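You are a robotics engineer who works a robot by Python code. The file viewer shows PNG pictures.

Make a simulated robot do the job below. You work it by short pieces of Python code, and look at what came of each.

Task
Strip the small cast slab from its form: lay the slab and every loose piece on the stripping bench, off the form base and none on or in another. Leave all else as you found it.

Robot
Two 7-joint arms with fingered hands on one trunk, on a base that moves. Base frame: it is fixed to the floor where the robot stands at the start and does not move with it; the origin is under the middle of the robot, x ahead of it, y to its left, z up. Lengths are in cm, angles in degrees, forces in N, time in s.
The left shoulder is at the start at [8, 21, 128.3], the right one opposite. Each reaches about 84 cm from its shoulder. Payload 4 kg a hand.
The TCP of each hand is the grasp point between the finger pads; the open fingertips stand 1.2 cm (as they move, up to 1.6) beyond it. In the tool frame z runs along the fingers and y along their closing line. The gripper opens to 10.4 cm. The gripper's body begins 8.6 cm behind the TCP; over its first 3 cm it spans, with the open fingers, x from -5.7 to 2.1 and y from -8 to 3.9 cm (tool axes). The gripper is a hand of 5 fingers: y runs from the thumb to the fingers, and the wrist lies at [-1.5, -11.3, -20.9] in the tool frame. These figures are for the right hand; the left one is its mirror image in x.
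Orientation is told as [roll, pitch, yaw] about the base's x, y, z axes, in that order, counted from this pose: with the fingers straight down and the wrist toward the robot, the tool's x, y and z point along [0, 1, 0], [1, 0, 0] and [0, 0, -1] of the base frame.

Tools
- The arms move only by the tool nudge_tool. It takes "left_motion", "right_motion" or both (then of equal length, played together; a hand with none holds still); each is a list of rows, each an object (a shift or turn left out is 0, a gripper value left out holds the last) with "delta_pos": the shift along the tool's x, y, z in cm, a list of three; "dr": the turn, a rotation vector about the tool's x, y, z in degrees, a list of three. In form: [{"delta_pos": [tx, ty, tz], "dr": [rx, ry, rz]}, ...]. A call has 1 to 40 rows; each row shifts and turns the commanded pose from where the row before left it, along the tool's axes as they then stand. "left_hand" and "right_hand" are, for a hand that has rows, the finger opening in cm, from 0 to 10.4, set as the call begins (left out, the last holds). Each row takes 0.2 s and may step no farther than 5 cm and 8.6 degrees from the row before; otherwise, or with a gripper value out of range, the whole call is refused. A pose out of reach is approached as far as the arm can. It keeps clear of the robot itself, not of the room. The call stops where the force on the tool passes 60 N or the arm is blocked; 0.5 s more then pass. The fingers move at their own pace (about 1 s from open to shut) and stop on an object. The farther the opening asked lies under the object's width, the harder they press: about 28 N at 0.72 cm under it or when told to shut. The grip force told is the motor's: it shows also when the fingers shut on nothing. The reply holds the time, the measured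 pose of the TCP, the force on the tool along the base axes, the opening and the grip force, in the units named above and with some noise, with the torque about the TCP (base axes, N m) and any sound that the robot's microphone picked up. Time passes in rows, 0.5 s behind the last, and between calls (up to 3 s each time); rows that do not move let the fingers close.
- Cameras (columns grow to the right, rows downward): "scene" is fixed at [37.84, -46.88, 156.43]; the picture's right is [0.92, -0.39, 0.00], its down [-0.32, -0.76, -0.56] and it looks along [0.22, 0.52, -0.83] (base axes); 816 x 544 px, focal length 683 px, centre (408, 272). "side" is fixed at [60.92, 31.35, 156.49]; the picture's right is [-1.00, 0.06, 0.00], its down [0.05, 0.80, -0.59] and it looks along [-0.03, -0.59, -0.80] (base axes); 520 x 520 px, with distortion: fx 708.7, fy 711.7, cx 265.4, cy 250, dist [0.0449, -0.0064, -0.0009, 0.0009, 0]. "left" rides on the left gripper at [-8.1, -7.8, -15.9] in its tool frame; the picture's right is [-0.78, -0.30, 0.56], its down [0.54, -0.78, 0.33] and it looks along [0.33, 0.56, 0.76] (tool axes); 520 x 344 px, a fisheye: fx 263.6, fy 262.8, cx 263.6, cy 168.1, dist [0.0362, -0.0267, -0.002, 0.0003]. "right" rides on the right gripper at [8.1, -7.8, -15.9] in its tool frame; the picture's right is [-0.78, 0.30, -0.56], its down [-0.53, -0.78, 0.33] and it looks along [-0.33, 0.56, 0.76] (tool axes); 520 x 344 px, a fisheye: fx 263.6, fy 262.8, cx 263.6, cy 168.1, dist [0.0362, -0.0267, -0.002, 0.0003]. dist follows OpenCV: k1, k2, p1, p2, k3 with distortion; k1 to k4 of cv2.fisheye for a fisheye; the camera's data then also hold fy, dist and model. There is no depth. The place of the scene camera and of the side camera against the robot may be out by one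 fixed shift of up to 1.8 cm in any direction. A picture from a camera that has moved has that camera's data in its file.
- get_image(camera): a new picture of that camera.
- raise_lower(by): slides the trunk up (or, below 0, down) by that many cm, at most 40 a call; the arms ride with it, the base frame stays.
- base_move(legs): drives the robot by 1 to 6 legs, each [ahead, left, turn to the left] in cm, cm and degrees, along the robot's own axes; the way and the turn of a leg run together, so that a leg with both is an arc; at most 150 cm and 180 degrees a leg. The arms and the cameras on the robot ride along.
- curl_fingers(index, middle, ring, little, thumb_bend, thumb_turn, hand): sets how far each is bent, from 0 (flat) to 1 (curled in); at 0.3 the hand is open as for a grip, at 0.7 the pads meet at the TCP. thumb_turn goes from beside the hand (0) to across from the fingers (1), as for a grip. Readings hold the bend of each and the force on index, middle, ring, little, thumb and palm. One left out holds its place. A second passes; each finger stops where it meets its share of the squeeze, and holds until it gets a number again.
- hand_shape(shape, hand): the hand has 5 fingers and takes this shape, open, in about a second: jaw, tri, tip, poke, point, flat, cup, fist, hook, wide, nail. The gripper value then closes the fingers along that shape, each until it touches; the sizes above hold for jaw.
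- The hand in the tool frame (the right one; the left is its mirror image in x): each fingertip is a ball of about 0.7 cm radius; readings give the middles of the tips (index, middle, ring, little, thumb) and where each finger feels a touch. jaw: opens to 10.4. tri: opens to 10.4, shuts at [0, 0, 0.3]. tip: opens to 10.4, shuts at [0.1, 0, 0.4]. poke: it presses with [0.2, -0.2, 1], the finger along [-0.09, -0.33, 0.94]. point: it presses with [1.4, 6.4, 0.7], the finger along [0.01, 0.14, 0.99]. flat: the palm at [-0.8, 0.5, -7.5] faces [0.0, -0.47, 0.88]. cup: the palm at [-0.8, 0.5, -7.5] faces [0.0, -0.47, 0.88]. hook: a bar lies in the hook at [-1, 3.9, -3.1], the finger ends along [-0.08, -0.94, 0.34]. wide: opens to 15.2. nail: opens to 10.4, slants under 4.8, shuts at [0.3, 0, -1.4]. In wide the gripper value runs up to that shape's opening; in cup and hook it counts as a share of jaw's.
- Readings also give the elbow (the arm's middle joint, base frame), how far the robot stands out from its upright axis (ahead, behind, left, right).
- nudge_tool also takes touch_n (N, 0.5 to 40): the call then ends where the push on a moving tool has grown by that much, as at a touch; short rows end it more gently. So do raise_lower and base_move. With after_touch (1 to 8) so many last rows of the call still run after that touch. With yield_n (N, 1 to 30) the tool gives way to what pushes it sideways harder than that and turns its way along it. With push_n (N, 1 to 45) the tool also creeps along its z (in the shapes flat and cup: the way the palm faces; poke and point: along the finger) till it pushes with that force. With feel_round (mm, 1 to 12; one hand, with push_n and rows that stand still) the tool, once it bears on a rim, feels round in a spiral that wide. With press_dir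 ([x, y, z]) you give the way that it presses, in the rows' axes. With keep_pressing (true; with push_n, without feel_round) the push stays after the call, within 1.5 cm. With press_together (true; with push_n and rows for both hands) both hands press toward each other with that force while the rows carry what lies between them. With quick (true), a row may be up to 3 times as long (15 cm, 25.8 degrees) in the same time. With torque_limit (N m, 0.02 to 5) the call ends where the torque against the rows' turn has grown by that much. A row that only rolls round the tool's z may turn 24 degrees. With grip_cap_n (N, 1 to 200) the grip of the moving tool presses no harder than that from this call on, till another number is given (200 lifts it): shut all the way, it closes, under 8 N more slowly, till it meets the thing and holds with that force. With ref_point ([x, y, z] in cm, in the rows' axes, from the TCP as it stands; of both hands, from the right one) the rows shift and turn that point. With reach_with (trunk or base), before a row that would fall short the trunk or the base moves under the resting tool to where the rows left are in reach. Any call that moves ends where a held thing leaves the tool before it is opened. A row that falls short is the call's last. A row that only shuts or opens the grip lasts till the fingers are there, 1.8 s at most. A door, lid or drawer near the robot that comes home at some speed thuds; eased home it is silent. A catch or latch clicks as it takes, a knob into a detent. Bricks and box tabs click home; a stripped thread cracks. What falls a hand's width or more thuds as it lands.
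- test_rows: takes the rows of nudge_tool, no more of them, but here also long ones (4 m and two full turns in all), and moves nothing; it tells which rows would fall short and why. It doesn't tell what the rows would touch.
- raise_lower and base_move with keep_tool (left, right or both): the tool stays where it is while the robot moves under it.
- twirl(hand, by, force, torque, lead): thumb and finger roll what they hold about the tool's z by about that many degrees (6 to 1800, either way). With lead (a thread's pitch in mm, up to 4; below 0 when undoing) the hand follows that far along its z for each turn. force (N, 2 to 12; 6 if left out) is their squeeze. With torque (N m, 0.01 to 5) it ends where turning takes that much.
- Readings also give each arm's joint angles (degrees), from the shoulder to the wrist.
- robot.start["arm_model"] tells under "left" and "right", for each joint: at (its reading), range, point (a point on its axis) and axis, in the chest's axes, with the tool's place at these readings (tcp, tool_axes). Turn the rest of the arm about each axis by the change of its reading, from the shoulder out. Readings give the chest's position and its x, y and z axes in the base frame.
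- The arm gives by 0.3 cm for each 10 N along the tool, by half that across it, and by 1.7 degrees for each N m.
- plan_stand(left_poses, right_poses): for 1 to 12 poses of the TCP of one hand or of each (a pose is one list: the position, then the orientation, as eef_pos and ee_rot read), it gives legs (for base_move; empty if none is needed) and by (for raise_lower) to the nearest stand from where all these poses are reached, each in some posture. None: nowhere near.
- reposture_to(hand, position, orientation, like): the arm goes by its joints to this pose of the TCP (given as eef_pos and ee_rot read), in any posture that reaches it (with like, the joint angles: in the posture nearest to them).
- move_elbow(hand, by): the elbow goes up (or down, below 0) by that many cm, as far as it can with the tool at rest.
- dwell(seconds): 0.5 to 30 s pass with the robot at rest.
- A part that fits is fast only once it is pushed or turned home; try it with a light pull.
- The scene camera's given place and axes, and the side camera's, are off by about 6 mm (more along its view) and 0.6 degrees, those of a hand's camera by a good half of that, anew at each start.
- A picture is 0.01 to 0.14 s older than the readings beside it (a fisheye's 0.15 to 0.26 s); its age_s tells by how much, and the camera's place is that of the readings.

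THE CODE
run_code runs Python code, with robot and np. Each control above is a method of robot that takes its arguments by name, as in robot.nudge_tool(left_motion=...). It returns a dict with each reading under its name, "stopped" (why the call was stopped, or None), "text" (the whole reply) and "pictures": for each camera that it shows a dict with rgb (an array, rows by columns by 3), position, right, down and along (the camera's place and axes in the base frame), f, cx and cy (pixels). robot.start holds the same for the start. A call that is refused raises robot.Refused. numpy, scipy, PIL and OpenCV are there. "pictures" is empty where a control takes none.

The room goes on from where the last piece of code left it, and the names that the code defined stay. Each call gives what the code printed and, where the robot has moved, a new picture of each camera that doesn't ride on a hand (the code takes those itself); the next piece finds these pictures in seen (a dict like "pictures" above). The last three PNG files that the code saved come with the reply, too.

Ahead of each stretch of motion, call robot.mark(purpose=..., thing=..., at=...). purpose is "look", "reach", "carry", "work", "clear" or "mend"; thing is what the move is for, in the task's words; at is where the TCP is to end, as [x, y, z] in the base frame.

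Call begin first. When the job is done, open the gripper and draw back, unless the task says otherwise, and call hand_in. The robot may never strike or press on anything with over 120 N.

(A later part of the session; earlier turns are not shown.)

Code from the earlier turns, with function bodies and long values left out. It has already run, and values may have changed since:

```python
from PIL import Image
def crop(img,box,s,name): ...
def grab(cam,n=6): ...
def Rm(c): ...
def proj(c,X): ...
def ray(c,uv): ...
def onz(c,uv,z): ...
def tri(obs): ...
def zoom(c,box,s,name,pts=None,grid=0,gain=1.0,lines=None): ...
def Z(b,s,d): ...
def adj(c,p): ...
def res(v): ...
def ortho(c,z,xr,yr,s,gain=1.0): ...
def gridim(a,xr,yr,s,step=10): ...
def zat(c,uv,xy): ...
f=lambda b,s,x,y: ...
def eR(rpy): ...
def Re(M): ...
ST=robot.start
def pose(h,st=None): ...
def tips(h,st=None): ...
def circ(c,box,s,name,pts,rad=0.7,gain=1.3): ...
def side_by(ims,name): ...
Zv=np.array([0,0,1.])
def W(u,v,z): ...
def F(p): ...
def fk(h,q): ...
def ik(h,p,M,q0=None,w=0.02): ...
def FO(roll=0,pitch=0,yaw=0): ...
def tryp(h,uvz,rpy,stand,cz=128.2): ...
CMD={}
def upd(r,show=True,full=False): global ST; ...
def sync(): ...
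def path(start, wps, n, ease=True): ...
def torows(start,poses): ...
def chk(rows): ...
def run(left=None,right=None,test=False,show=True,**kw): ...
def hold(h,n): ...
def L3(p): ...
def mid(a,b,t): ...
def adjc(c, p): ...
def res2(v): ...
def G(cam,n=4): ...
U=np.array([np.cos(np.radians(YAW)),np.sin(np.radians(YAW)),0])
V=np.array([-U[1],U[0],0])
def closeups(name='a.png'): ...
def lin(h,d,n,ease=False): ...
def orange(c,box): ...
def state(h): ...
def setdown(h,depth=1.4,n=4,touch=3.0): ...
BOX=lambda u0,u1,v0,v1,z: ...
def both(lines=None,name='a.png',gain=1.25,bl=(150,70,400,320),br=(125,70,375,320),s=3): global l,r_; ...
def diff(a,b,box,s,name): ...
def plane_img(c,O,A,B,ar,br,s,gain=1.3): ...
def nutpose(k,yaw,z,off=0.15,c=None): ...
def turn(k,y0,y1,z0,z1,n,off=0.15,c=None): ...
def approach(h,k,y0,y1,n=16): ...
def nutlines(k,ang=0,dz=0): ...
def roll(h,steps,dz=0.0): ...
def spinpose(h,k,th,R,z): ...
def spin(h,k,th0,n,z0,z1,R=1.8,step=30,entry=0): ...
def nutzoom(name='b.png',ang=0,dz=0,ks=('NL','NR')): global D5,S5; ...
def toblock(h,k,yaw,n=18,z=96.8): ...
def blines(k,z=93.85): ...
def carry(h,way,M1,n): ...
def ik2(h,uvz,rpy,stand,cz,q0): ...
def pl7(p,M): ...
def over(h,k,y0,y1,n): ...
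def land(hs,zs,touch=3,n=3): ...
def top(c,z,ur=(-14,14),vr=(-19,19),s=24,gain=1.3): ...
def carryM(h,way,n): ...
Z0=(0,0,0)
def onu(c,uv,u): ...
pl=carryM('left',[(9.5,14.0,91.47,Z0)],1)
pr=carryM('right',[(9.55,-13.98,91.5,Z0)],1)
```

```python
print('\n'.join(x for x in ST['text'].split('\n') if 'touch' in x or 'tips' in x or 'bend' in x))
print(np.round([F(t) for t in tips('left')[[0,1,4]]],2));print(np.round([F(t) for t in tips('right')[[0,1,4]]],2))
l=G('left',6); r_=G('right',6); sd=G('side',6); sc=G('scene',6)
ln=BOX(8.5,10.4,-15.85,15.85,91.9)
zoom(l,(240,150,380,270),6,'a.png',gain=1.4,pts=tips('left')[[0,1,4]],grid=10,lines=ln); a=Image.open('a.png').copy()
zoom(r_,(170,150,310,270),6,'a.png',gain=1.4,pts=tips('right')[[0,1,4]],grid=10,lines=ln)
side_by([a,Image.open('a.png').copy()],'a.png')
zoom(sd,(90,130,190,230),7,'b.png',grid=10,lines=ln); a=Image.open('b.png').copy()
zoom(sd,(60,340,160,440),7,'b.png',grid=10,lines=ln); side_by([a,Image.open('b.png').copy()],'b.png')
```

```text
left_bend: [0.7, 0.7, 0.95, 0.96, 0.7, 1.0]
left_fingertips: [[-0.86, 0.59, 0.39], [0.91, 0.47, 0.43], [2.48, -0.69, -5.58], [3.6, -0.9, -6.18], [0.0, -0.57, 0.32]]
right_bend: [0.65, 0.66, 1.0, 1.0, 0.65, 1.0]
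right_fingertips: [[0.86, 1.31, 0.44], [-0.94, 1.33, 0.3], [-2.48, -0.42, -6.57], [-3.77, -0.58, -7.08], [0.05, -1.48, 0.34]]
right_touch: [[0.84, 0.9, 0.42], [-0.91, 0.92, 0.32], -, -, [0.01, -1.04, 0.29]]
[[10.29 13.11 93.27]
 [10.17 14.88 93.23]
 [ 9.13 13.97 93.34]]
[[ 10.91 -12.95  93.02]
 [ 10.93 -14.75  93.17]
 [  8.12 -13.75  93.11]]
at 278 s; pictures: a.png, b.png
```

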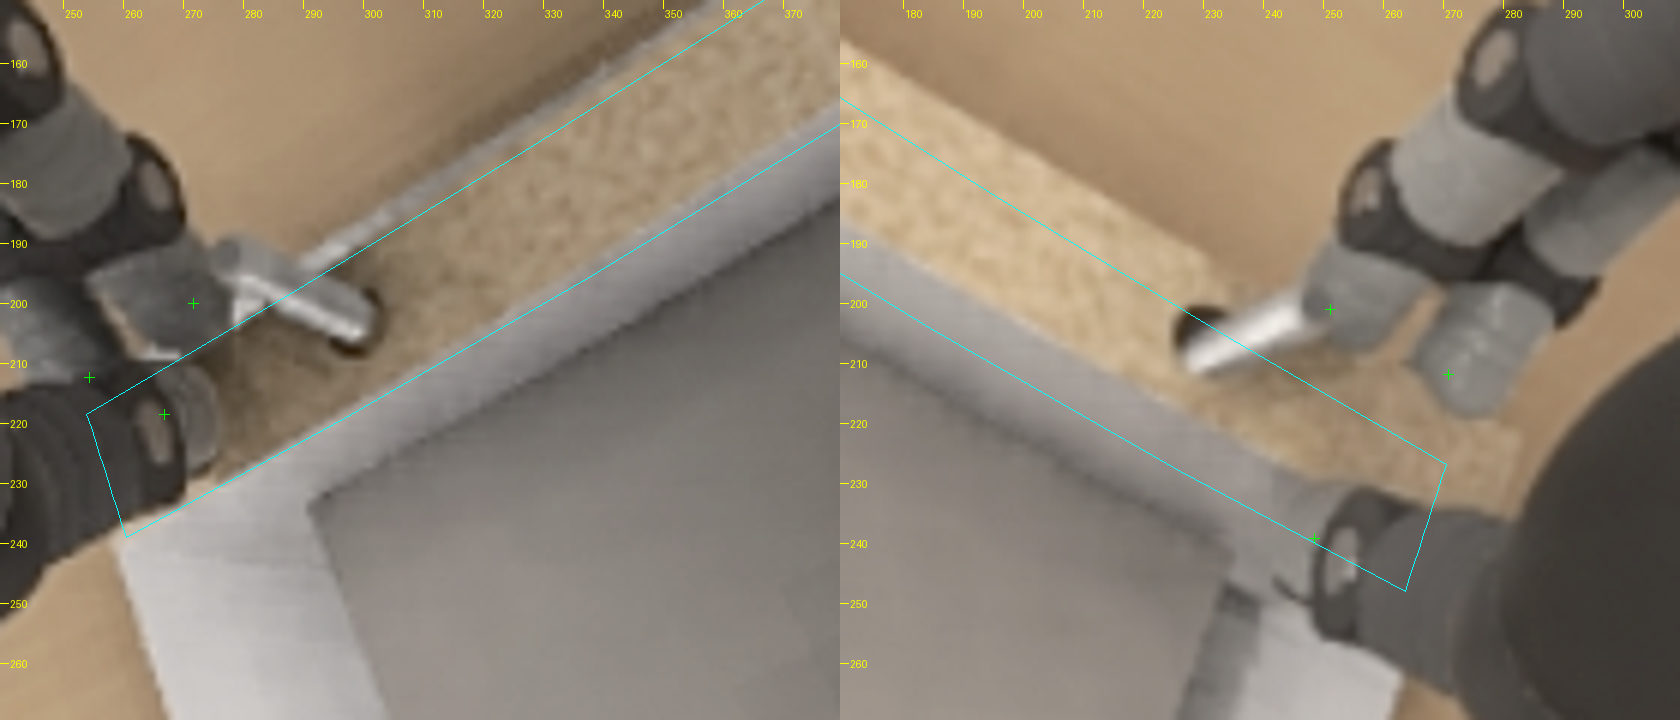

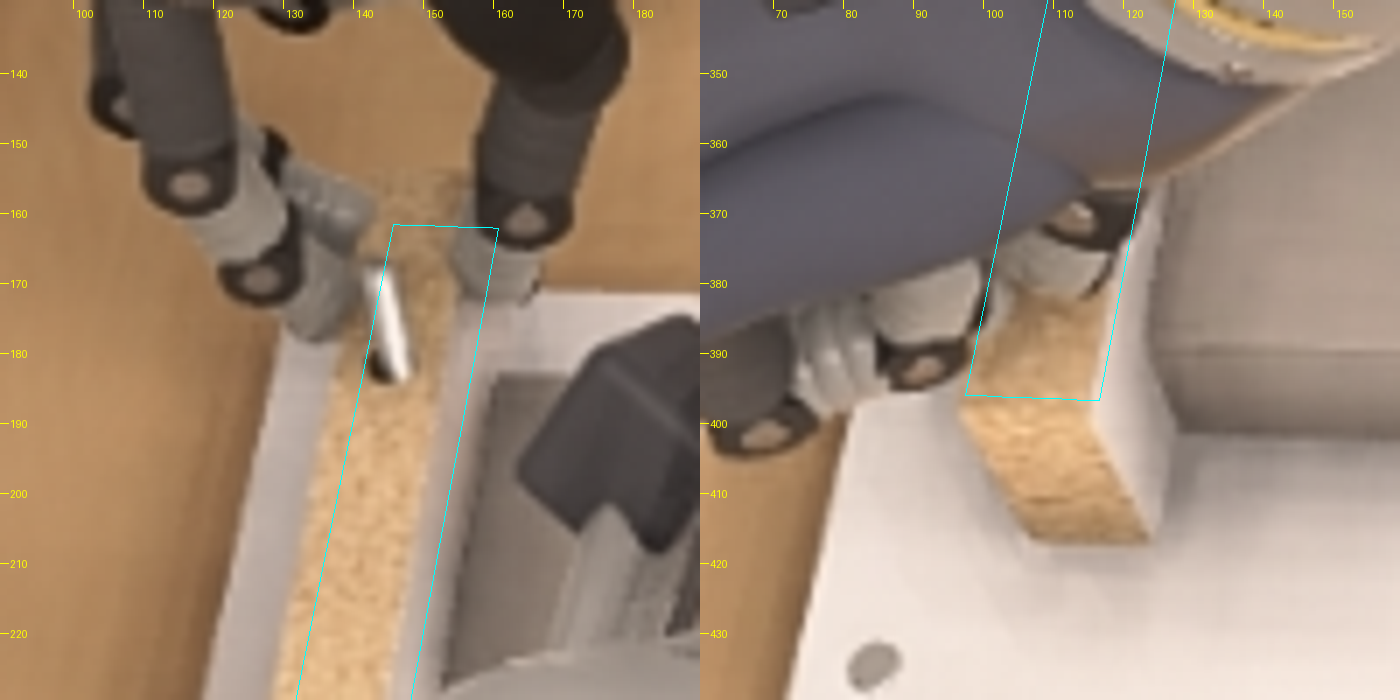

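```python
sync()
robot.mark(purpose='mend',thing='far long wall of the form',at=L3(W(9.5,13.9,91.45)))
pl=hold('left',3)+carryM('left',[(9.5,13.9,91.45,Z0)],4)
pr=carryM('right',[(9.5,-13.85,91.45,Z0)],7)
r=run(left=pl,right=pr,left_hand=3.2)
print(np.round([F(t) for t in tips('left')[[0,1,4]]],2));print(np.round([F(t) for t in tips('right')[[0,1,4]]],2))
print('\n'.join(x for x in ST['text'].split('\n') if 'touch' in x or 'tips' in x or 'bend' in x))
l=G('left',4); r_=G('right',4)
ln=BOX(8.5,10.4,-15.85,15.85,91.9)
zoom(l,(220,150,360,270),6,'a.png',gain=1.4,pts=tips('left')[[0,1,4]],grid=10,lines=ln); a=Image.open('a.png').copy()
zoom(r_,(170,150,310,270),6,'a.png',gain=1.4,pts=tips('right')[[0,1,4]],grid=10,lines=ln)
side_by([a,Image.open('a.png').copy()],'a.png')
```

```text
t 280.1 stopped: None
  left uvz [ 9.43 14.08 91.34] rpy [ 0.  0. -0.] F [-0.4, 0.1, 1.1] M [0.03, 0.02, 0.0] w 2.98 grip 0.0 ff [0.0, 0.0, 0.0, 0.0, 0.0, 0.1] q [ 49  46 -92 102  17 -73  54] elb [-20.  40. 108.]
  right uvz [  9.49 -13.89  91.95] rpy [ 0.  -0.4 -0.1] F [0.1, 0.5, 10.3] M [0.05, 0.01, 0.0] w 1.08 grip 24.2 ff [13.7, 11.6, 0.0, 0.0, 26.3, 0.0] q [ 52  50 -94 102  20 -71  54] elb [-20. -39. 109.]
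  >> left joints allow a turn about the tool's z of: [200.0, -130.0] | right joints allow a turn about the tool's z of: [70.0, -200.0]
[[11.72 13.21 90.96]
 [11.69 14.99 90.99]
 [ 7.03 14.08 91.02]]
[[ 10.8  -13.03  91.52]
 [ 10.82 -14.83  91.66]
 [  8.01 -13.83  91.6 ]]
left_bend: [0.58, 0.58, 0.95, 0.96, 0.59, 1.0]
left_fingertips: [[-0.87, 2.29, 0.38], [0.91, 2.26, 0.35], [2.48, -0.69, -5.58], [3.6, -0.9, -6.18], [0.0, -2.4, 0.32]]
right_bend: [0.65, 0.66, 1.0, 1.0, 0.65, 1.0]
right_fingertips: [[0.86, 1.31, 0.44], [-0.94, 1.33, 0.3], [-2.48, -0.42, -6.57], [-3.77, -0.58, -7.08], [0.05, -1.48, 0.34]]
right_touch: [[0.93, 0.86, 0.39], [-0.91, 0.92, 0.32], -, -, [0.0, -1.03, 0.29]]
at 280 s; pictures: scene, side, a.png
```

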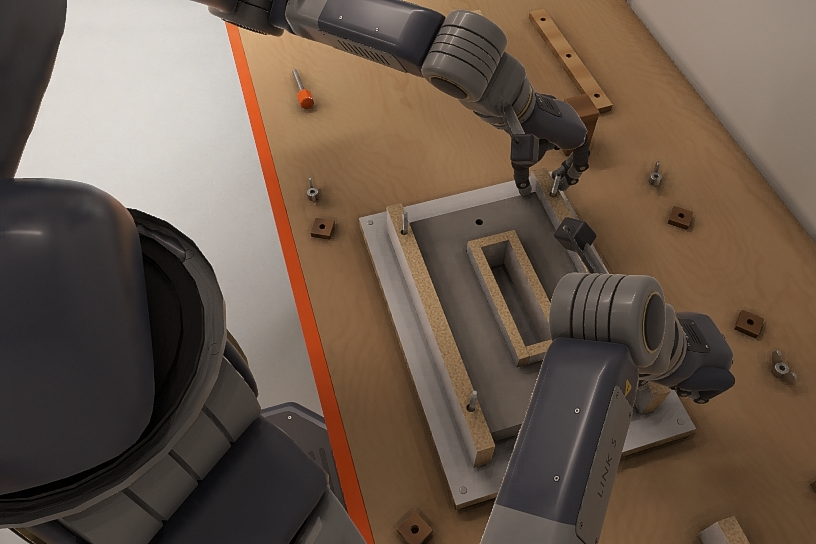

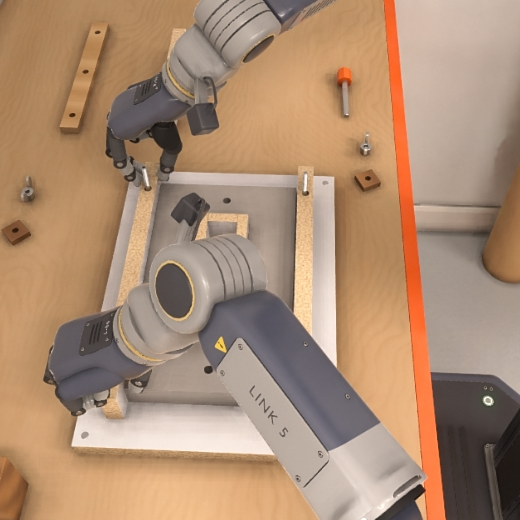

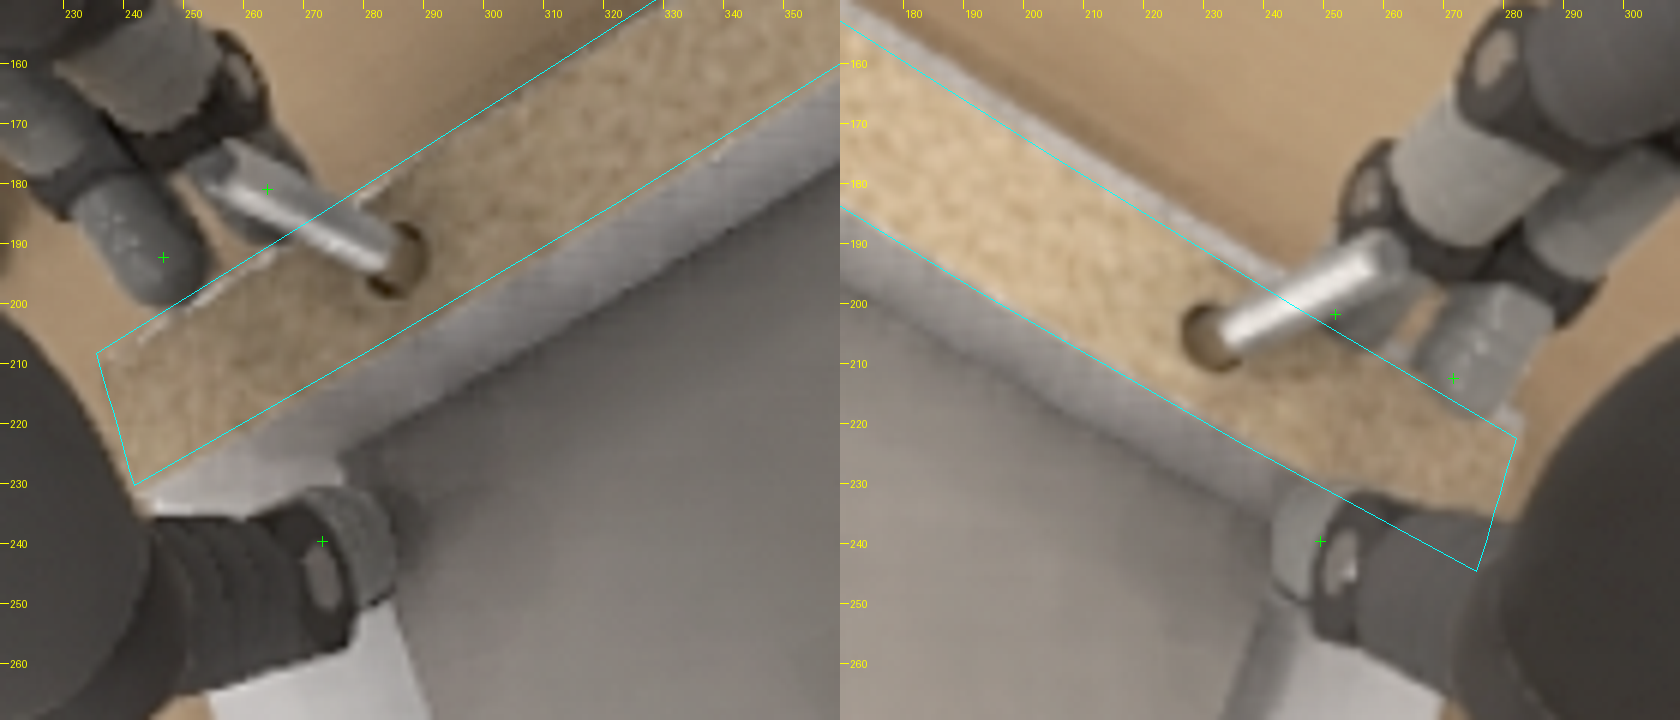

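```python
r=run(right=hold('right',2),right_hand=2.4)
r=run(left=hold('left',1),right=hold('right',1),left_hand=0,right_hand=0,grip_cap_n=24)
print(np.round([F(t) for t in tips('left')[[0,1,4]]],2));print(np.round([F(t) for t in tips('right')[[0,1,4]]],2))
print('\n'.join(x for x in ST['text'].split('\n') if 'touch' in x or 'tips' in x or 'bend' in x))
```

```text
t 282.6 stopped: None
  left uvz [ 9.47 13.98 91.46] rpy [ 0.  0. -0.] F [0.3, -0.5, 0.1] M [0.0, -0.01, 0.01] w 2.98 grip 0.1 ff [0.0, 0.0, 0.1, 0.1, 0.0, 0.1] q [ 49  46 -92 102  17 -73  54] elb [-20.  40. 108.]
  right uvz [  9.42 -13.85  91.98] rpy [ 0.  -0.4 -0.1] F [-1.8, 0.1, -0.5] M [0.03, 0.01, -0.01] w 2.55 grip 0.0 ff [0.0, 0.1, 0.0, 0.1, 0.0, 0.1] q [ 52  50 -94 103  20 -72  54] elb [-20. -39. 109.]
  >> right joints allow a turn about the tool's z of: [130.0, -200.0]
t 285.1 stopped: None
  left uvz [ 9.49 13.98 91.42] rpy [-0.1  0.  -0.2] F [-0.8, -1.4, 0.7] M [-0.02, 0.0, -0.07] w 1.53 grip 24.2 ff [10.4, 10.3, 0.0, 0.0, 21.2, 0.1] q [ 49  46 -92 102  17 -73  54] elb [-20.  40. 108.]
  right uvz [  9.43 -13.84  91.99] rpy [ 0.  -0.4 -0.1] F [0.3, 0.0, 0.1] M [0.02, 0.01, -0.05] w 1.2 grip 24.1 ff [14.2, 9.8, 0.1, 0.0, 23.3, 0.0] q [ 52  50 -94 103  20 -72  54] elb [-20. -39. 109.]
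  >> left joints allow a turn about the tool's z of: [200.0, -70.0] | right joints allow a turn about the tool's z of: [130.0, -200.0]
[[10.97 13.23 91.  ]
 [11.01 14.96 91.09]
 [ 8.22 14.01 91.23]]
[[ 10.52 -12.86  91.59]
 [ 10.63 -14.73  91.6 ]
 [  7.87 -13.76  91.75]]
left_bend: [0.65, 0.65, 1.0, 1.0, 0.64, 1.0]
left_fingertips: [[-0.74, 1.48, 0.42], [0.99, 1.52, 0.33], [2.43, -0.66, -6.34], [3.63, -0.71, -6.95], [0.03, -1.27, 0.19]]
left_touch: [[-0.83, 0.97, 0.22], [0.99, 1.06, 0.32], -, -, [0.01, -0.89, 0.21]]
right_bend: [0.66, 0.66, 1.0, 1.0, 0.63, 1.0]
right_fingertips: [[0.99, 1.08, 0.41], [-0.88, 1.2, 0.4], [-2.52, -0.66, -6.53], [-3.7, -0.54, -7.0], [0.08, -1.57, 0.23]]
right_touch: [[1.01, 0.79, 0.37], [-0.86, 0.83, 0.45], -, -, [0.21, -1.09, 0.19]]
at 285 s; pictures: scene, side
```

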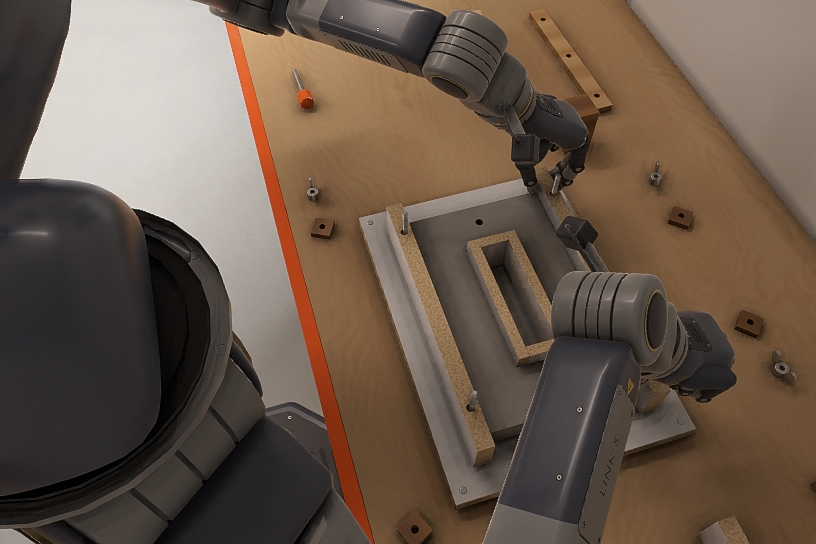

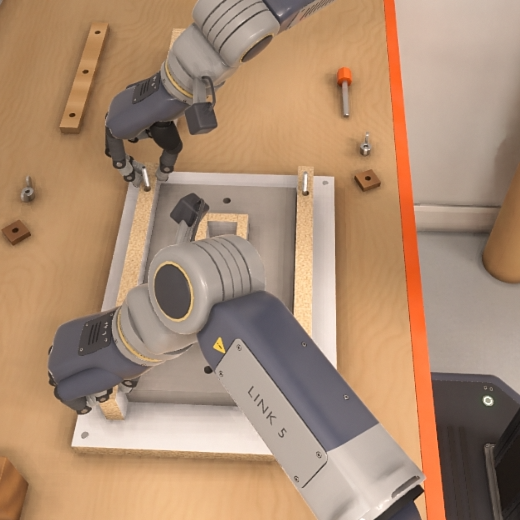

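```python
sync()
pr=hold('right',2)+carryM('right',[(9.5,-13.9,91.42,Z0)],2)
r=run(right=pr,right_hand=2.7)
if abs(F(pose('right')[0])[2]-91.42)<0.17:
    sync(); r=run(right=hold('right',1),right_hand=0,grip_cap_n=24)
print(np.round([F(t) for t in tips('left')[[0,1,4]]],2));print(np.round([F(t) for t in tips('right')[[0,1,4]]],2))
print('\n'.join(x for x in ST['text'].split('\n') if 'touch' in x or 'tips' in x or 'bend' in x))
l=G('left',4); r_=G('right',4)
zoom(l,(220,150,360,270),6,'a.png',gain=1.4,pts=tips('left')[[0,1,4]],grid=10,lines=ln); a=Image.open('a.png').copy()
zoom(r_,(170,150,310,270),6,'a.png',gain=1.4,pts=tips('right')[[0,1,4]],grid=10,lines=ln)
side_by([a,Image.open('a.png').copy()],'a.png')
```

```text
t 287.2 stopped: None
  left uvz [ 9.45 13.98 91.44] rpy [ 0.  -0.1 -0. ] F [0.6, -2.7, -0.8] M [0.0, -0.03, -0.06] w 1.52 grip 23.9 ff [10.5, 10.4, 0.0, 0.1, 20.6, 0.0] q [ 49  46 -92 102  17 -73  54] elb [-20.  40. 108.]
  right uvz [  9.46 -14.01  91.38] rpy [0.2 0.6 0.2] F [0.6, 0.0, 11.4] M [0.07, 0.26, 0.04] w 2.65 grip 0.1 ff [0.0, 0.0, 0.0, 0.0, 11.2, 0.0] q [ 52  49 -94 101  21 -71  53] elb [-20. -39. 109.]
  >> right joints allow a turn about the tool's z of: [70.0, -200.0]
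t 289.5 stopped: None
  left uvz [ 9.43 13.97 91.45] rpy [ 0.  -0.1 -0. ] F [-0.4, -3.6, 0.0] M [-0.02, -0.05, -0.02] w 1.52 grip 24.9 ff [10.6, 10.2, 0.0, 0.0, 20.7, 0.0] q [ 49  46 -92 101  17 -73  54] elb [-20.  40. 108.]
  right uvz [  9.39 -13.8   91.31] rpy [0.3 0.8 0.3] F [-5.0, 0.6, 14.0] M [0.08, 0.35, 0.0] w 0.97 grip 24.0 ff [11.9, 9.8, 0.0, 0.0, 34.7, 0.1] q [ 51  49 -94 101  21 -71  53] elb [-20. -39. 109.]
  >> right joints allow a turn about the tool's z of: [70.0, -200.0]
[[10.84 13.19 91.05]
 [10.95 14.96 91.12]
 [ 8.16 14.   91.26]]
[[ 10.9  -12.98  90.9 ]
 [ 10.83 -14.72  90.99]
 [  8.11 -13.89  90.94]]
left_bend: [0.65, 0.65, 1.0, 1.0, 0.64, 1.0]
left_fingertips: [[-0.78, 1.41, 0.4], [0.99, 1.52, 0.33], [2.5, -0.38, -6.52], [3.66, -0.56, -7.05], [0.03, -1.27, 0.19]]
left_touch: [[-0.87, 1.01, 0.42], [0.95, 0.96, 0.31], -, -, [0.02, -0.91, 0.2]]
right_bend: [0.64, 0.65, 0.99, 1.0, 0.69, 1.0]
right_fingertips: [[0.81, 1.52, 0.39], [-0.93, 1.44, 0.3], [-2.53, -0.66, -6.06], [-3.53, -0.68, -6.69], [-0.09, -1.27, 0.39]]
right_touch: [[0.78, 1.06, 0.42], [-0.83, 0.97, 0.29], -, -, [0.04, -1.21, 0.83]]
at 289 s; pictures: scene, side, a.png
```

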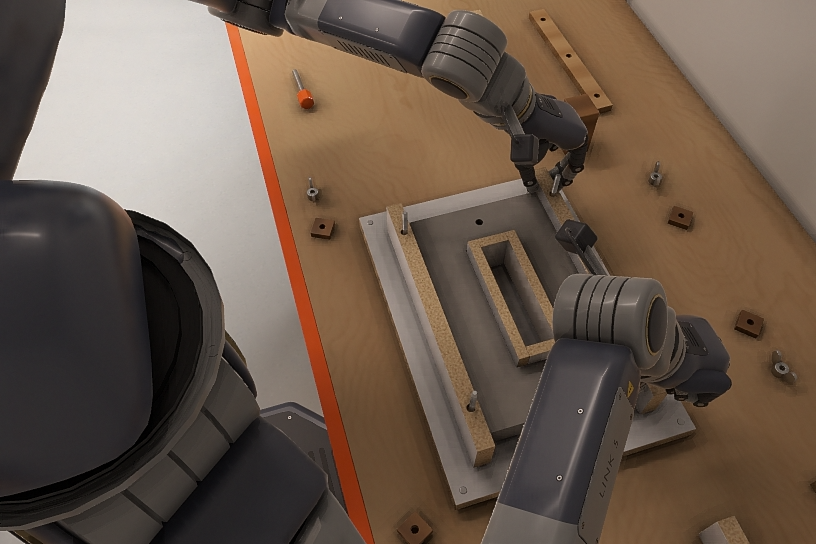

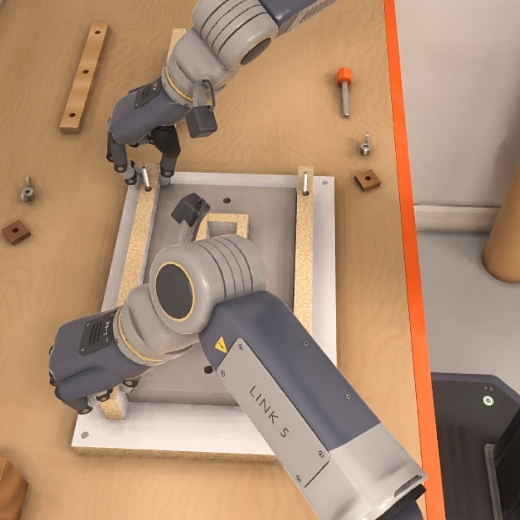

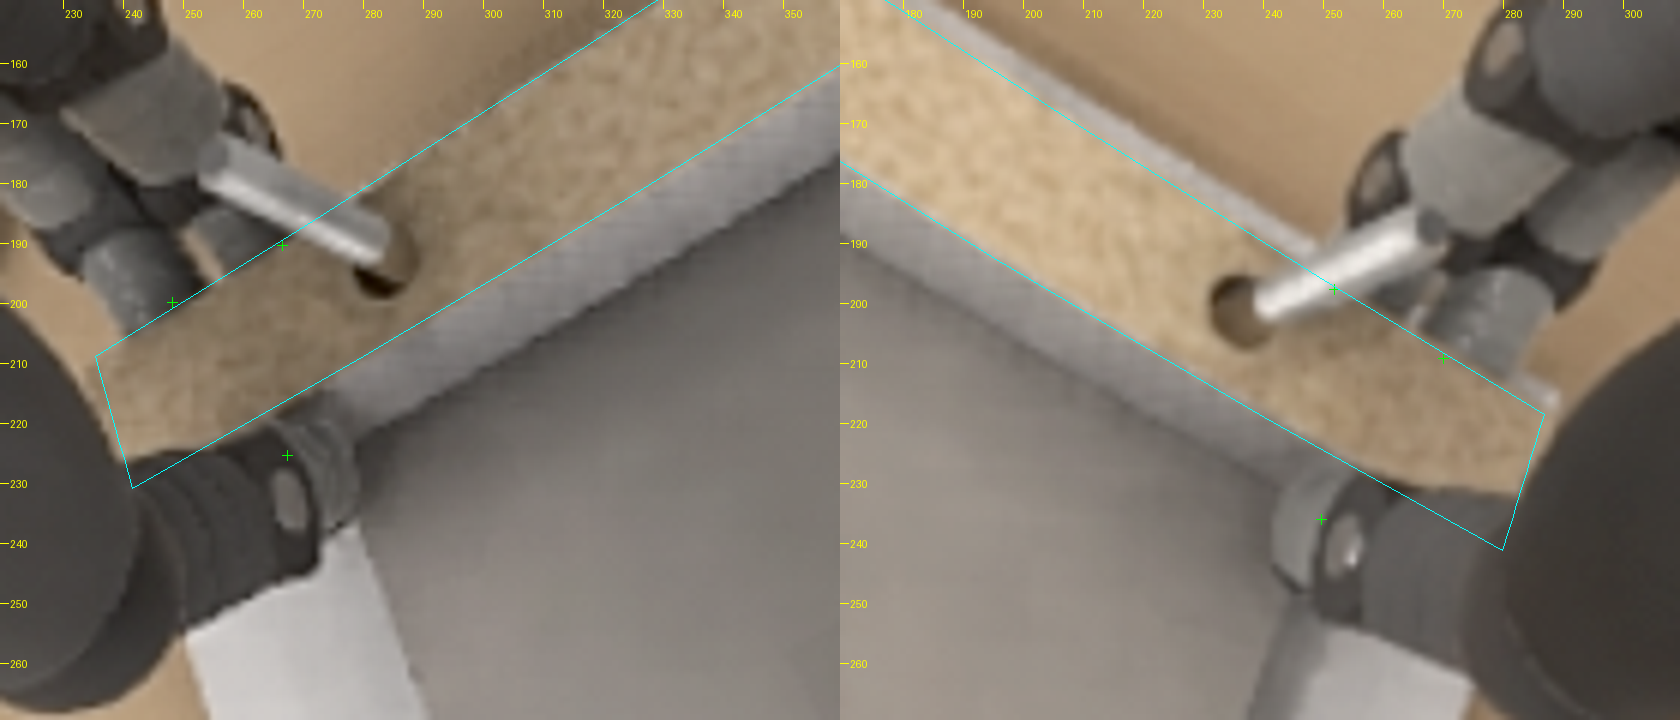

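```python
def rep():
    for h in('left','right'): print(h,np.round([F(t) for t in tips(h)[[0,1,4]]],2).tolist(),ST.get(h+'_touch'))
def look2(ln):
    global l,r_
    l=G('left',4); r_=G('right',4)
    zoom(l,(220,150,360,270),6,'a.png',gain=1.4,pts=tips('left')[[0,1,4]],grid=10,lines=ln); a=Image.open('a.png').copy()
    zoom(r_,(170,150,310,270),6,'a.png',gain=1.4,pts=tips('right')[[0,1,4]],grid=10,lines=ln)
    side_by([a,Image.open('a.png').copy()],'a.png')
sync()
robot.mark(purpose='work',thing='far long wall of the form',at=L3(W(9.4,13.9,100.9)))
pl=hold('left',1)+lin('left',-0.08*V-0.05*U+[0,0,.6],3); pr=lin('right',-0.1*U+[0,0,1.1],4)
r=run(left=pl+pl[-1:]*2,right=pr+pr[-1:]*2)
rep(); look2(BOX(8.5,10.4,-15.85,15.85,92.5))
```

```text
t 290.8 stopped: None
  left uvz [ 9.55 13.92 92.11] rpy [0.  0.  0.1] F [-0.9, -1.8, -1.0] M [0.0, 0.01, 0.04] w 1.51 grip 23.6 ff [10.7, 10.9, 0.0, 0.0, 21.7, 0.0] q [ 48  47 -91 102  18 -74  54] elb [-19.  39. 108.]
  right uvz [  9.35 -13.94  91.83] rpy [ 0.1  0.6 -0. ] F [-0.4, 0.5, -2.2] M [-0.01, -0.04, -0.02] w 0.96 grip 23.7 ff [12.5, 10.5, 0.0, 0.0, 23.9, 0.0] q [ 51  49 -94 102  21 -72  53] elb [-20. -39. 109.]
  >> left joints allow a turn about the tool's z of: [200.0, -120.0] | right joints allow a turn about the tool's z of: [130.0, -200.0]
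left [[10.96, 13.15, 91.71], [11.06, 14.92, 91.78], [8.17, 14.03, 91.87]] [[-0.86, 1.01, 0.26], [0.98, 1.05, 0.2], None, None, [0.06, -0.81, 0.15]]
right [[10.87, -13.13, 91.43], [10.79, -14.87, 91.51], [8.08, -14.03, 91.45]] [[0.86, 1.02, 0.38], [-0.94, 1.05, 0.3], None, None, [-0.18, -0.83, 0.32]]
at 291 s; pictures: scene, side, a.png
```

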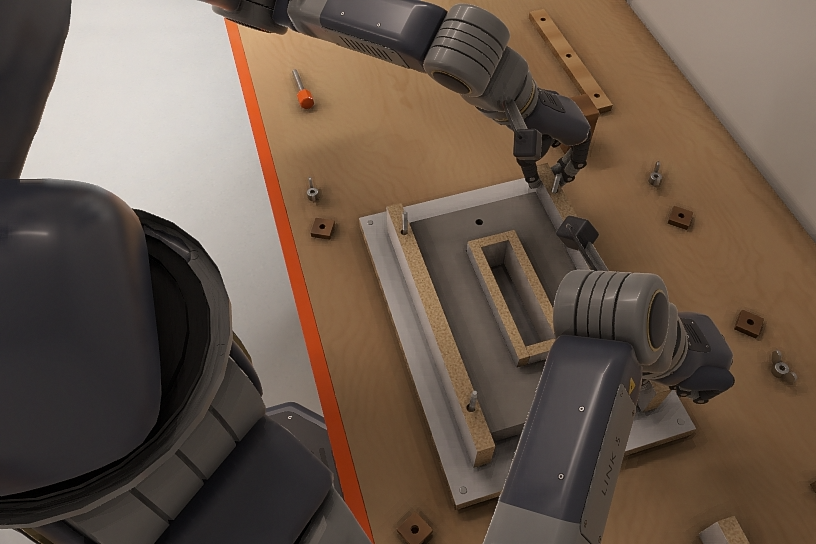

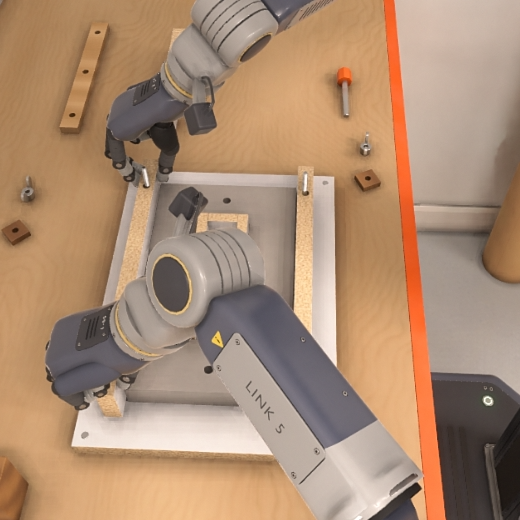

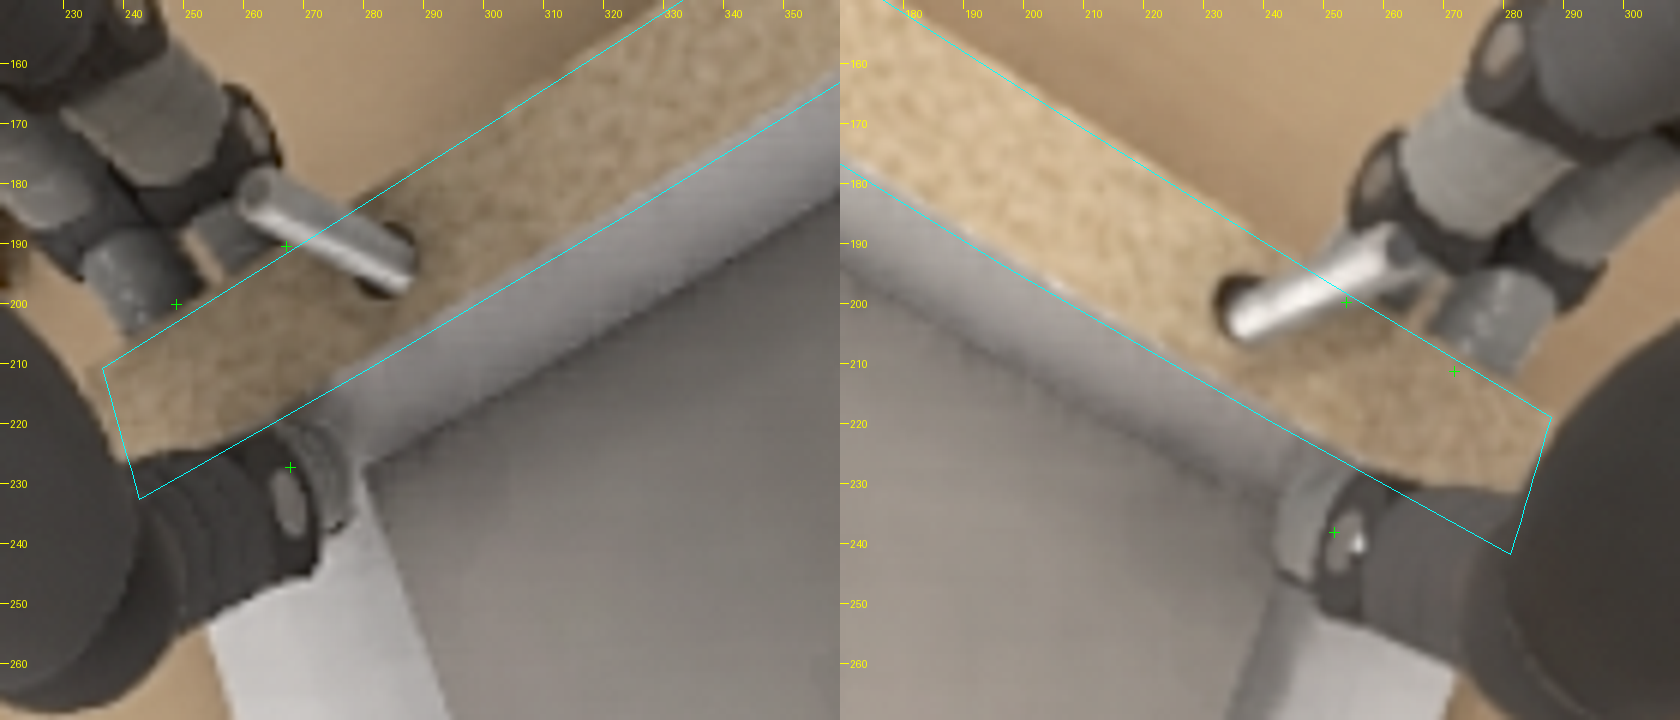

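```python
sync()
pl=carryM('left',[(9.42,13.85,92.7,Z0),(9.40,13.85,95.0,Z0)],9); pr=carryM('right',[(9.32,-14.0,92.5,(0,.3,0)),(9.32,-14.0,94.85,Z0)],9)
r=run(left=pl,right=pr,touch_n=5)
rep(); look2(BOX(8.5,10.4,-15.85,15.85,95.45))
```

```text
t 293.3 stopped: None
  left uvz [ 9.33 13.85 94.93] rpy [0.  0.  0.1] F [0.7, -2.4, -1.0] M [0.0, -0.02, 0.01] w 1.51 grip 24.3 ff [10.9, 10.9, 0.0, 0.0, 21.6, 0.0] q [ 47  49 -88 105  21 -79  54] elb [-18.  40. 109.]
  right uvz [  9.44 -14.04  94.9 ] rpy [ 0.   0.1 -0. ] F [0.5, 1.5, -0.3] M [0.01, -0.01, 0.03] w 0.97 grip 23.4 ff [12.6, 11.1, 0.1, 0.0, 23.7, 0.0] q [ 50  52 -91 106  24 -76  53] elb [-19. -40. 110.]
  >> left joints allow a turn about the tool's z of: [210.0, -120.0] | right joints allow a turn about the tool's z of: [60.0, -210.0]
left [[10.72, 13.15, 94.46], [10.77, 14.82, 94.64], [7.95, 13.96, 94.69]] [[-0.73, 0.95, 0.4], [0.99, 0.94, 0.27], None, None, [0.05, -1.01, 0.2]]
right [[10.96, -13.23, 94.51], [10.88, -14.97, 94.6], [8.18, -14.07, 94.53]] [[0.86, 1.16, 0.43], [-0.84, 1.13, 0.3], None, None, [0.0, -0.83, 0.41]]
at 293 s; pictures: scene, side, a.png
```

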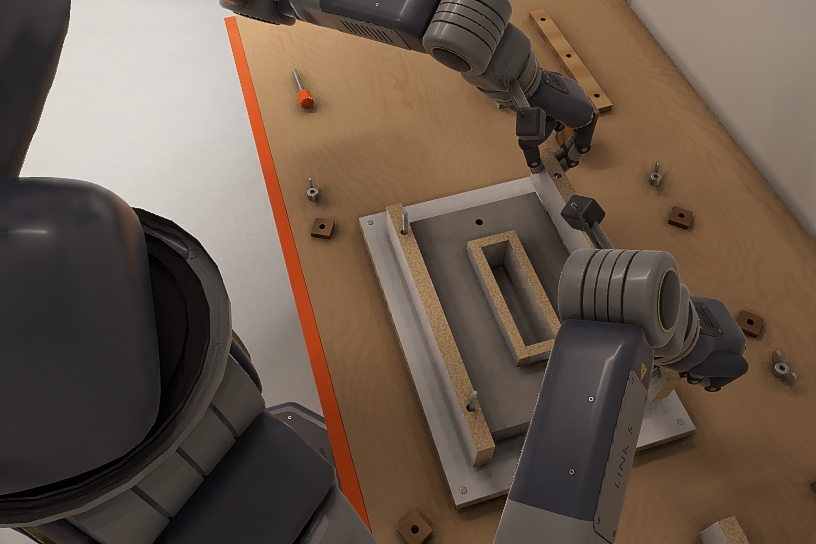

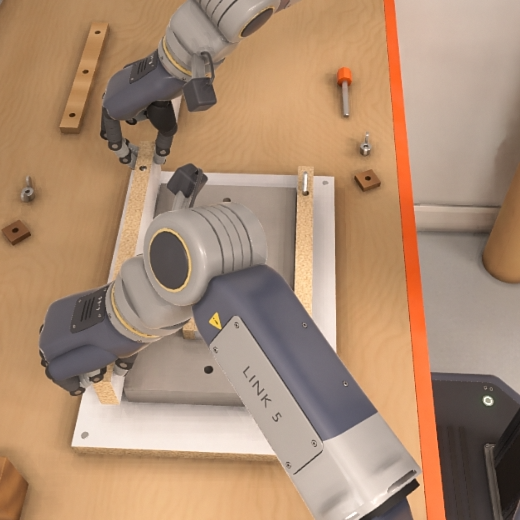

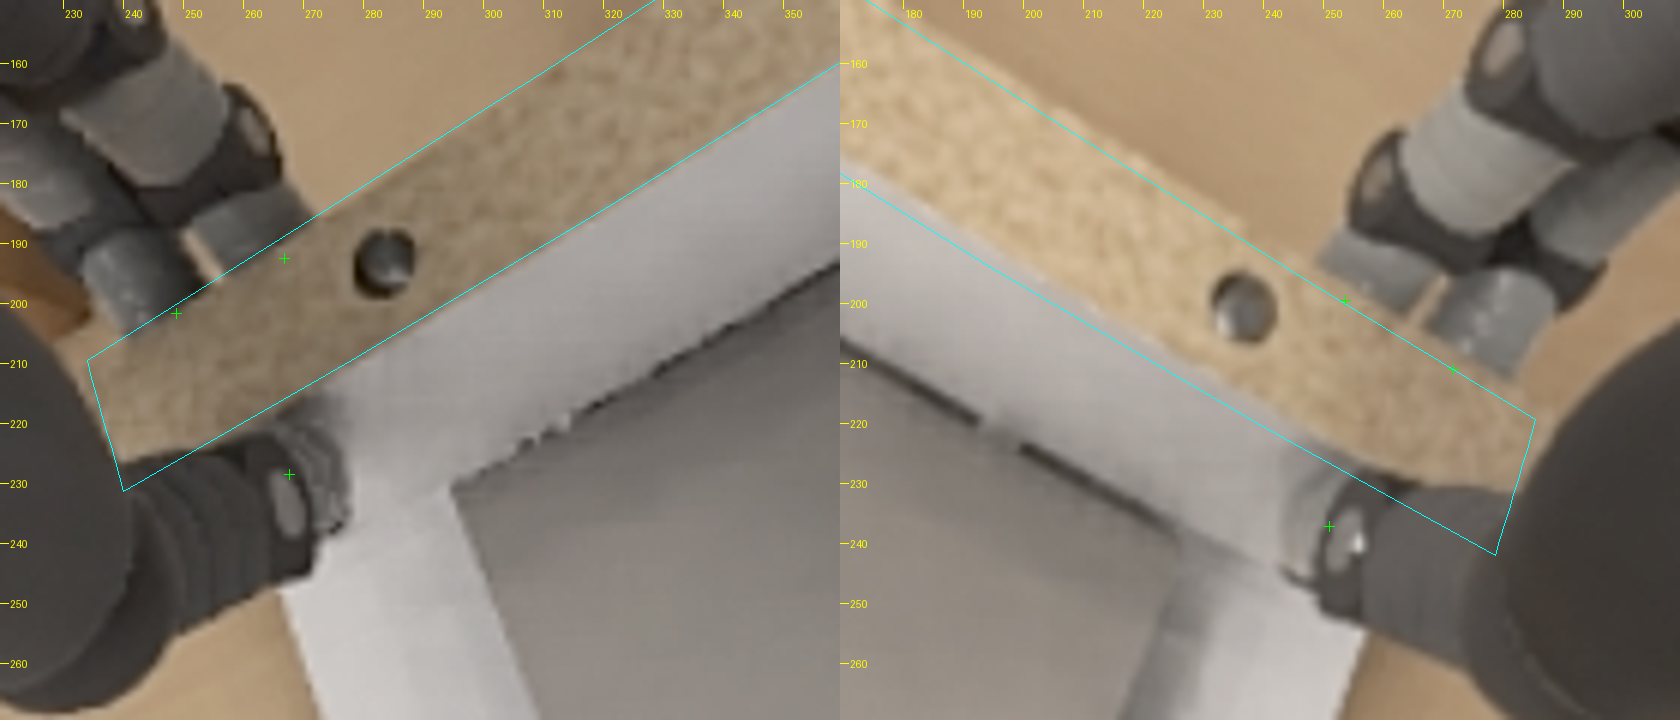

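```python
sync()
pl=lin('left',[0,0,6.0],12); pr=lin('right',-0.06*U+[0,0,5.95],12)
r=run(left=pl,right=pr,touch_n=5)
rep(); both(bl=(0,0,520,344),br=(0,0,520,344),s=1.6)
```

```text
t 296.1 stopped: None
  left uvz [  9.28  13.99 101.  ] rpy [ 0.  -0.1  0.1] F [0.3, -2.1, -0.6] M [-0.02, 0.0, 0.01] w 1.5 grip 24.2 ff [10.2, 10.6, 0.1, 0.0, 21.0, 0.0] q [ 43  56 -79 109  29 -88  53] elb [-16.  40. 111.]
  right uvz [  9.19 -13.96 100.92] rpy [-0.1  0.  -0. ] F [0.8, 1.6, -0.9] M [-0.04, 0.02, -0.06] w 0.98 grip 24.0 ff [14.8, 9.9, 0.0, 0.0, 24.4, 0.0] q [ 47  58 -82 110  32 -85  53] elb [-17. -40. 113.]
  >> left joints allow a turn about the tool's z of: [210.0, -120.0] | right joints allow a turn about the tool's z of: [120.0, -210.0]
left [[10.66, 13.19, 100.61], [10.72, 14.96, 100.71], [7.84, 14.13, 100.74]] [[-0.76, 0.98, 0.33], [0.99, 1.04, 0.37], None, None, [0.04, -0.9, 0.15]]
right [[10.6, -13.01, 100.51], [10.63, -14.89, 100.62], [7.93, -13.99, 100.55]] [[1.09, 1.09, 0.41], [-0.91, 1.11, 0.3], None, None, [0.08, -0.82, 0.39]]
at 296 s; pictures: scene, side, a.png
```

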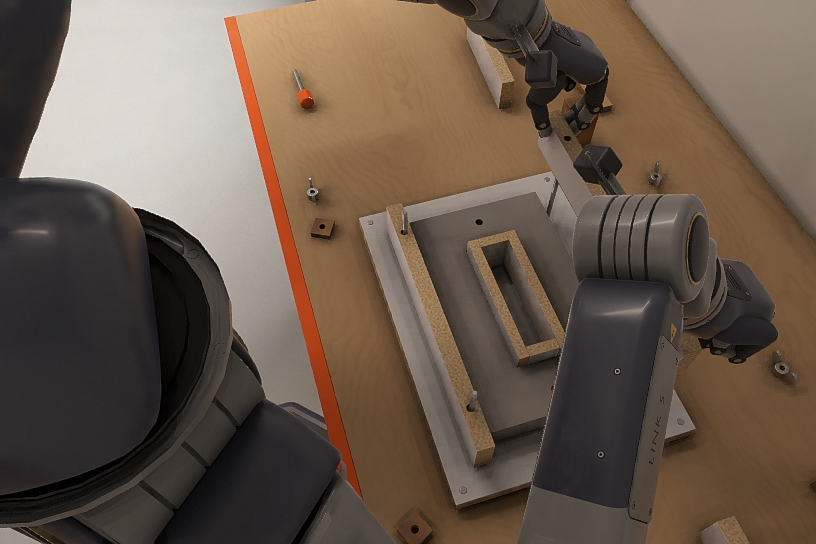

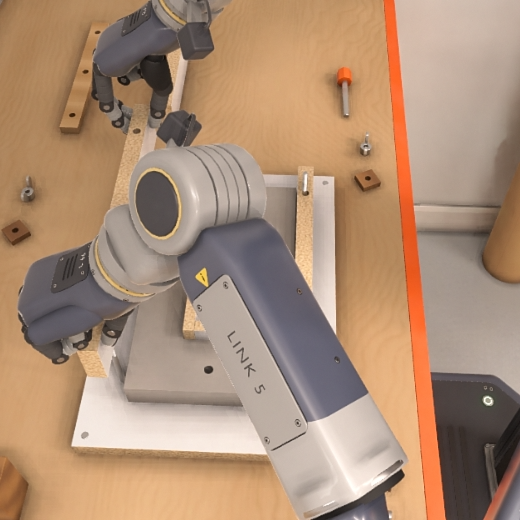

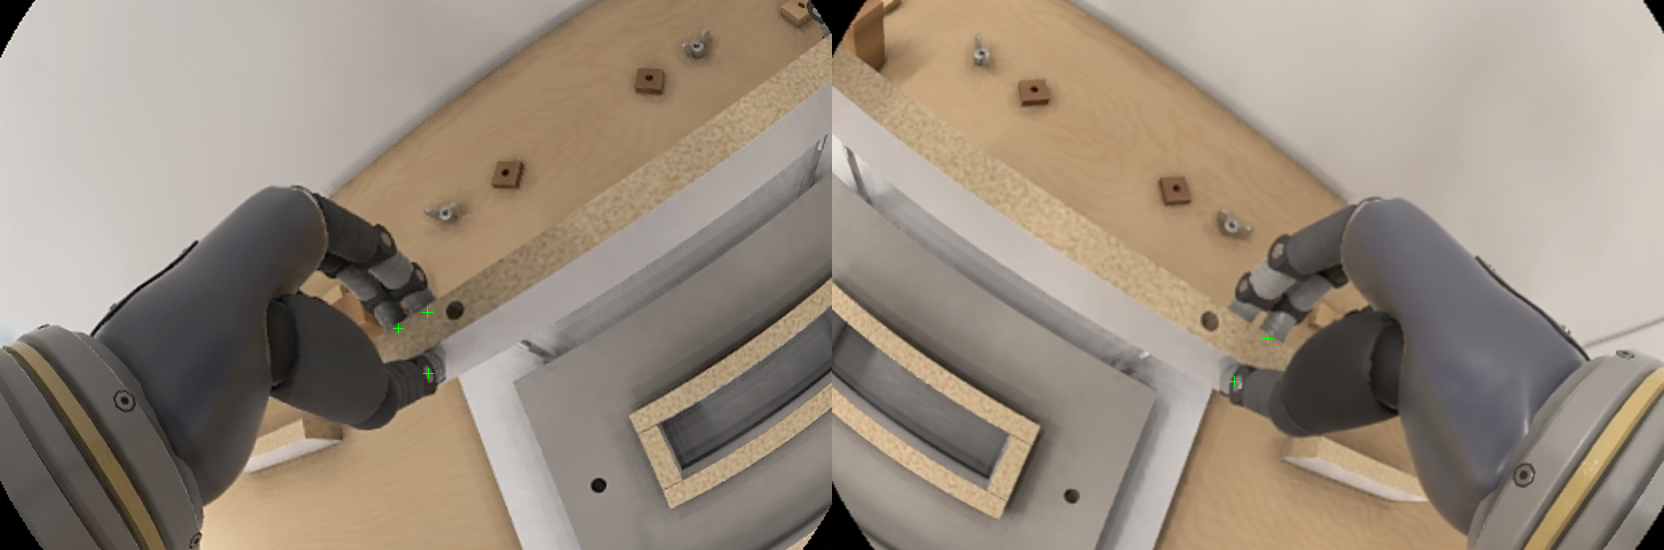

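```python
sync()
robot.mark(purpose='carry',thing='far long wall of the form',at=L3(W(22.5,13.5,89.6)))
def both_move(way,n):
    out={}
    for h in('left','right'):
        p,M=CMD[h]; out[h]=path(CMD[h],[(p+du*U+dv*V+dz*Zv,M) for du,dv,dz in way],n)
    return out
a=both_move([(4,-.1,0.1),(11,-.4,-4),(13.2,-.5,-10.5)],13)
r=run(**a)
zl,zr=pose('left')[0][2],pose('right')[0][2]
rep(); both(bl=(0,0,520,344),br=(0,0,520,344),s=1.6)
```

```text
t 299.7 stopped: None
  left uvz [22.4  13.28 90.29] rpy [-0.1  0.   0.1] F [0.9, -0.3, -1.3] M [0.0, -0.01, 0.06] w 1.43 grip 24.5 ff [11.1, 9.9, 0.0, 0.0, 20.8, 0.0] q [ 28  55 -76  70  27 -61  46] elb [-12.  35. 110.]
  right uvz [ 22.57 -14.49  90.55] rpy [-0.1  0.1  0.1] F [-0.2, -0.9, -1.0] M [-0.01, -0.03, 0.0] w 0.96 grip 24.3 ff [13.1, 10.6, 0.1, 0.0, 23.9, 0.0] q [ 32  57 -80  71  31 -59  43] elb [-13. -35. 112.]
  >> left joints allow a turn about the tool's z of: [90.0, -90.0] | right joints allow a turn about the tool's z of: [90.0, -90.0]
left [[23.79, 12.36, 89.98], [23.84, 14.26, 90.0], [20.96, 13.42, 90.03]] [[-0.89, 0.99, 0.29], [1.01, 0.99, 0.32], None, None, [0.11, -0.92, 0.23]]
right [[24.08, -13.62, 90.13], [24.04, -15.5, 90.24], [21.31, -14.53, 90.14]] [[0.79, 1.12, 0.45], [-0.99, 1.16, 0.32], None, None, [-0.04, -0.77, 0.38]]
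at 300 s; pictures: scene, side, a.png
```

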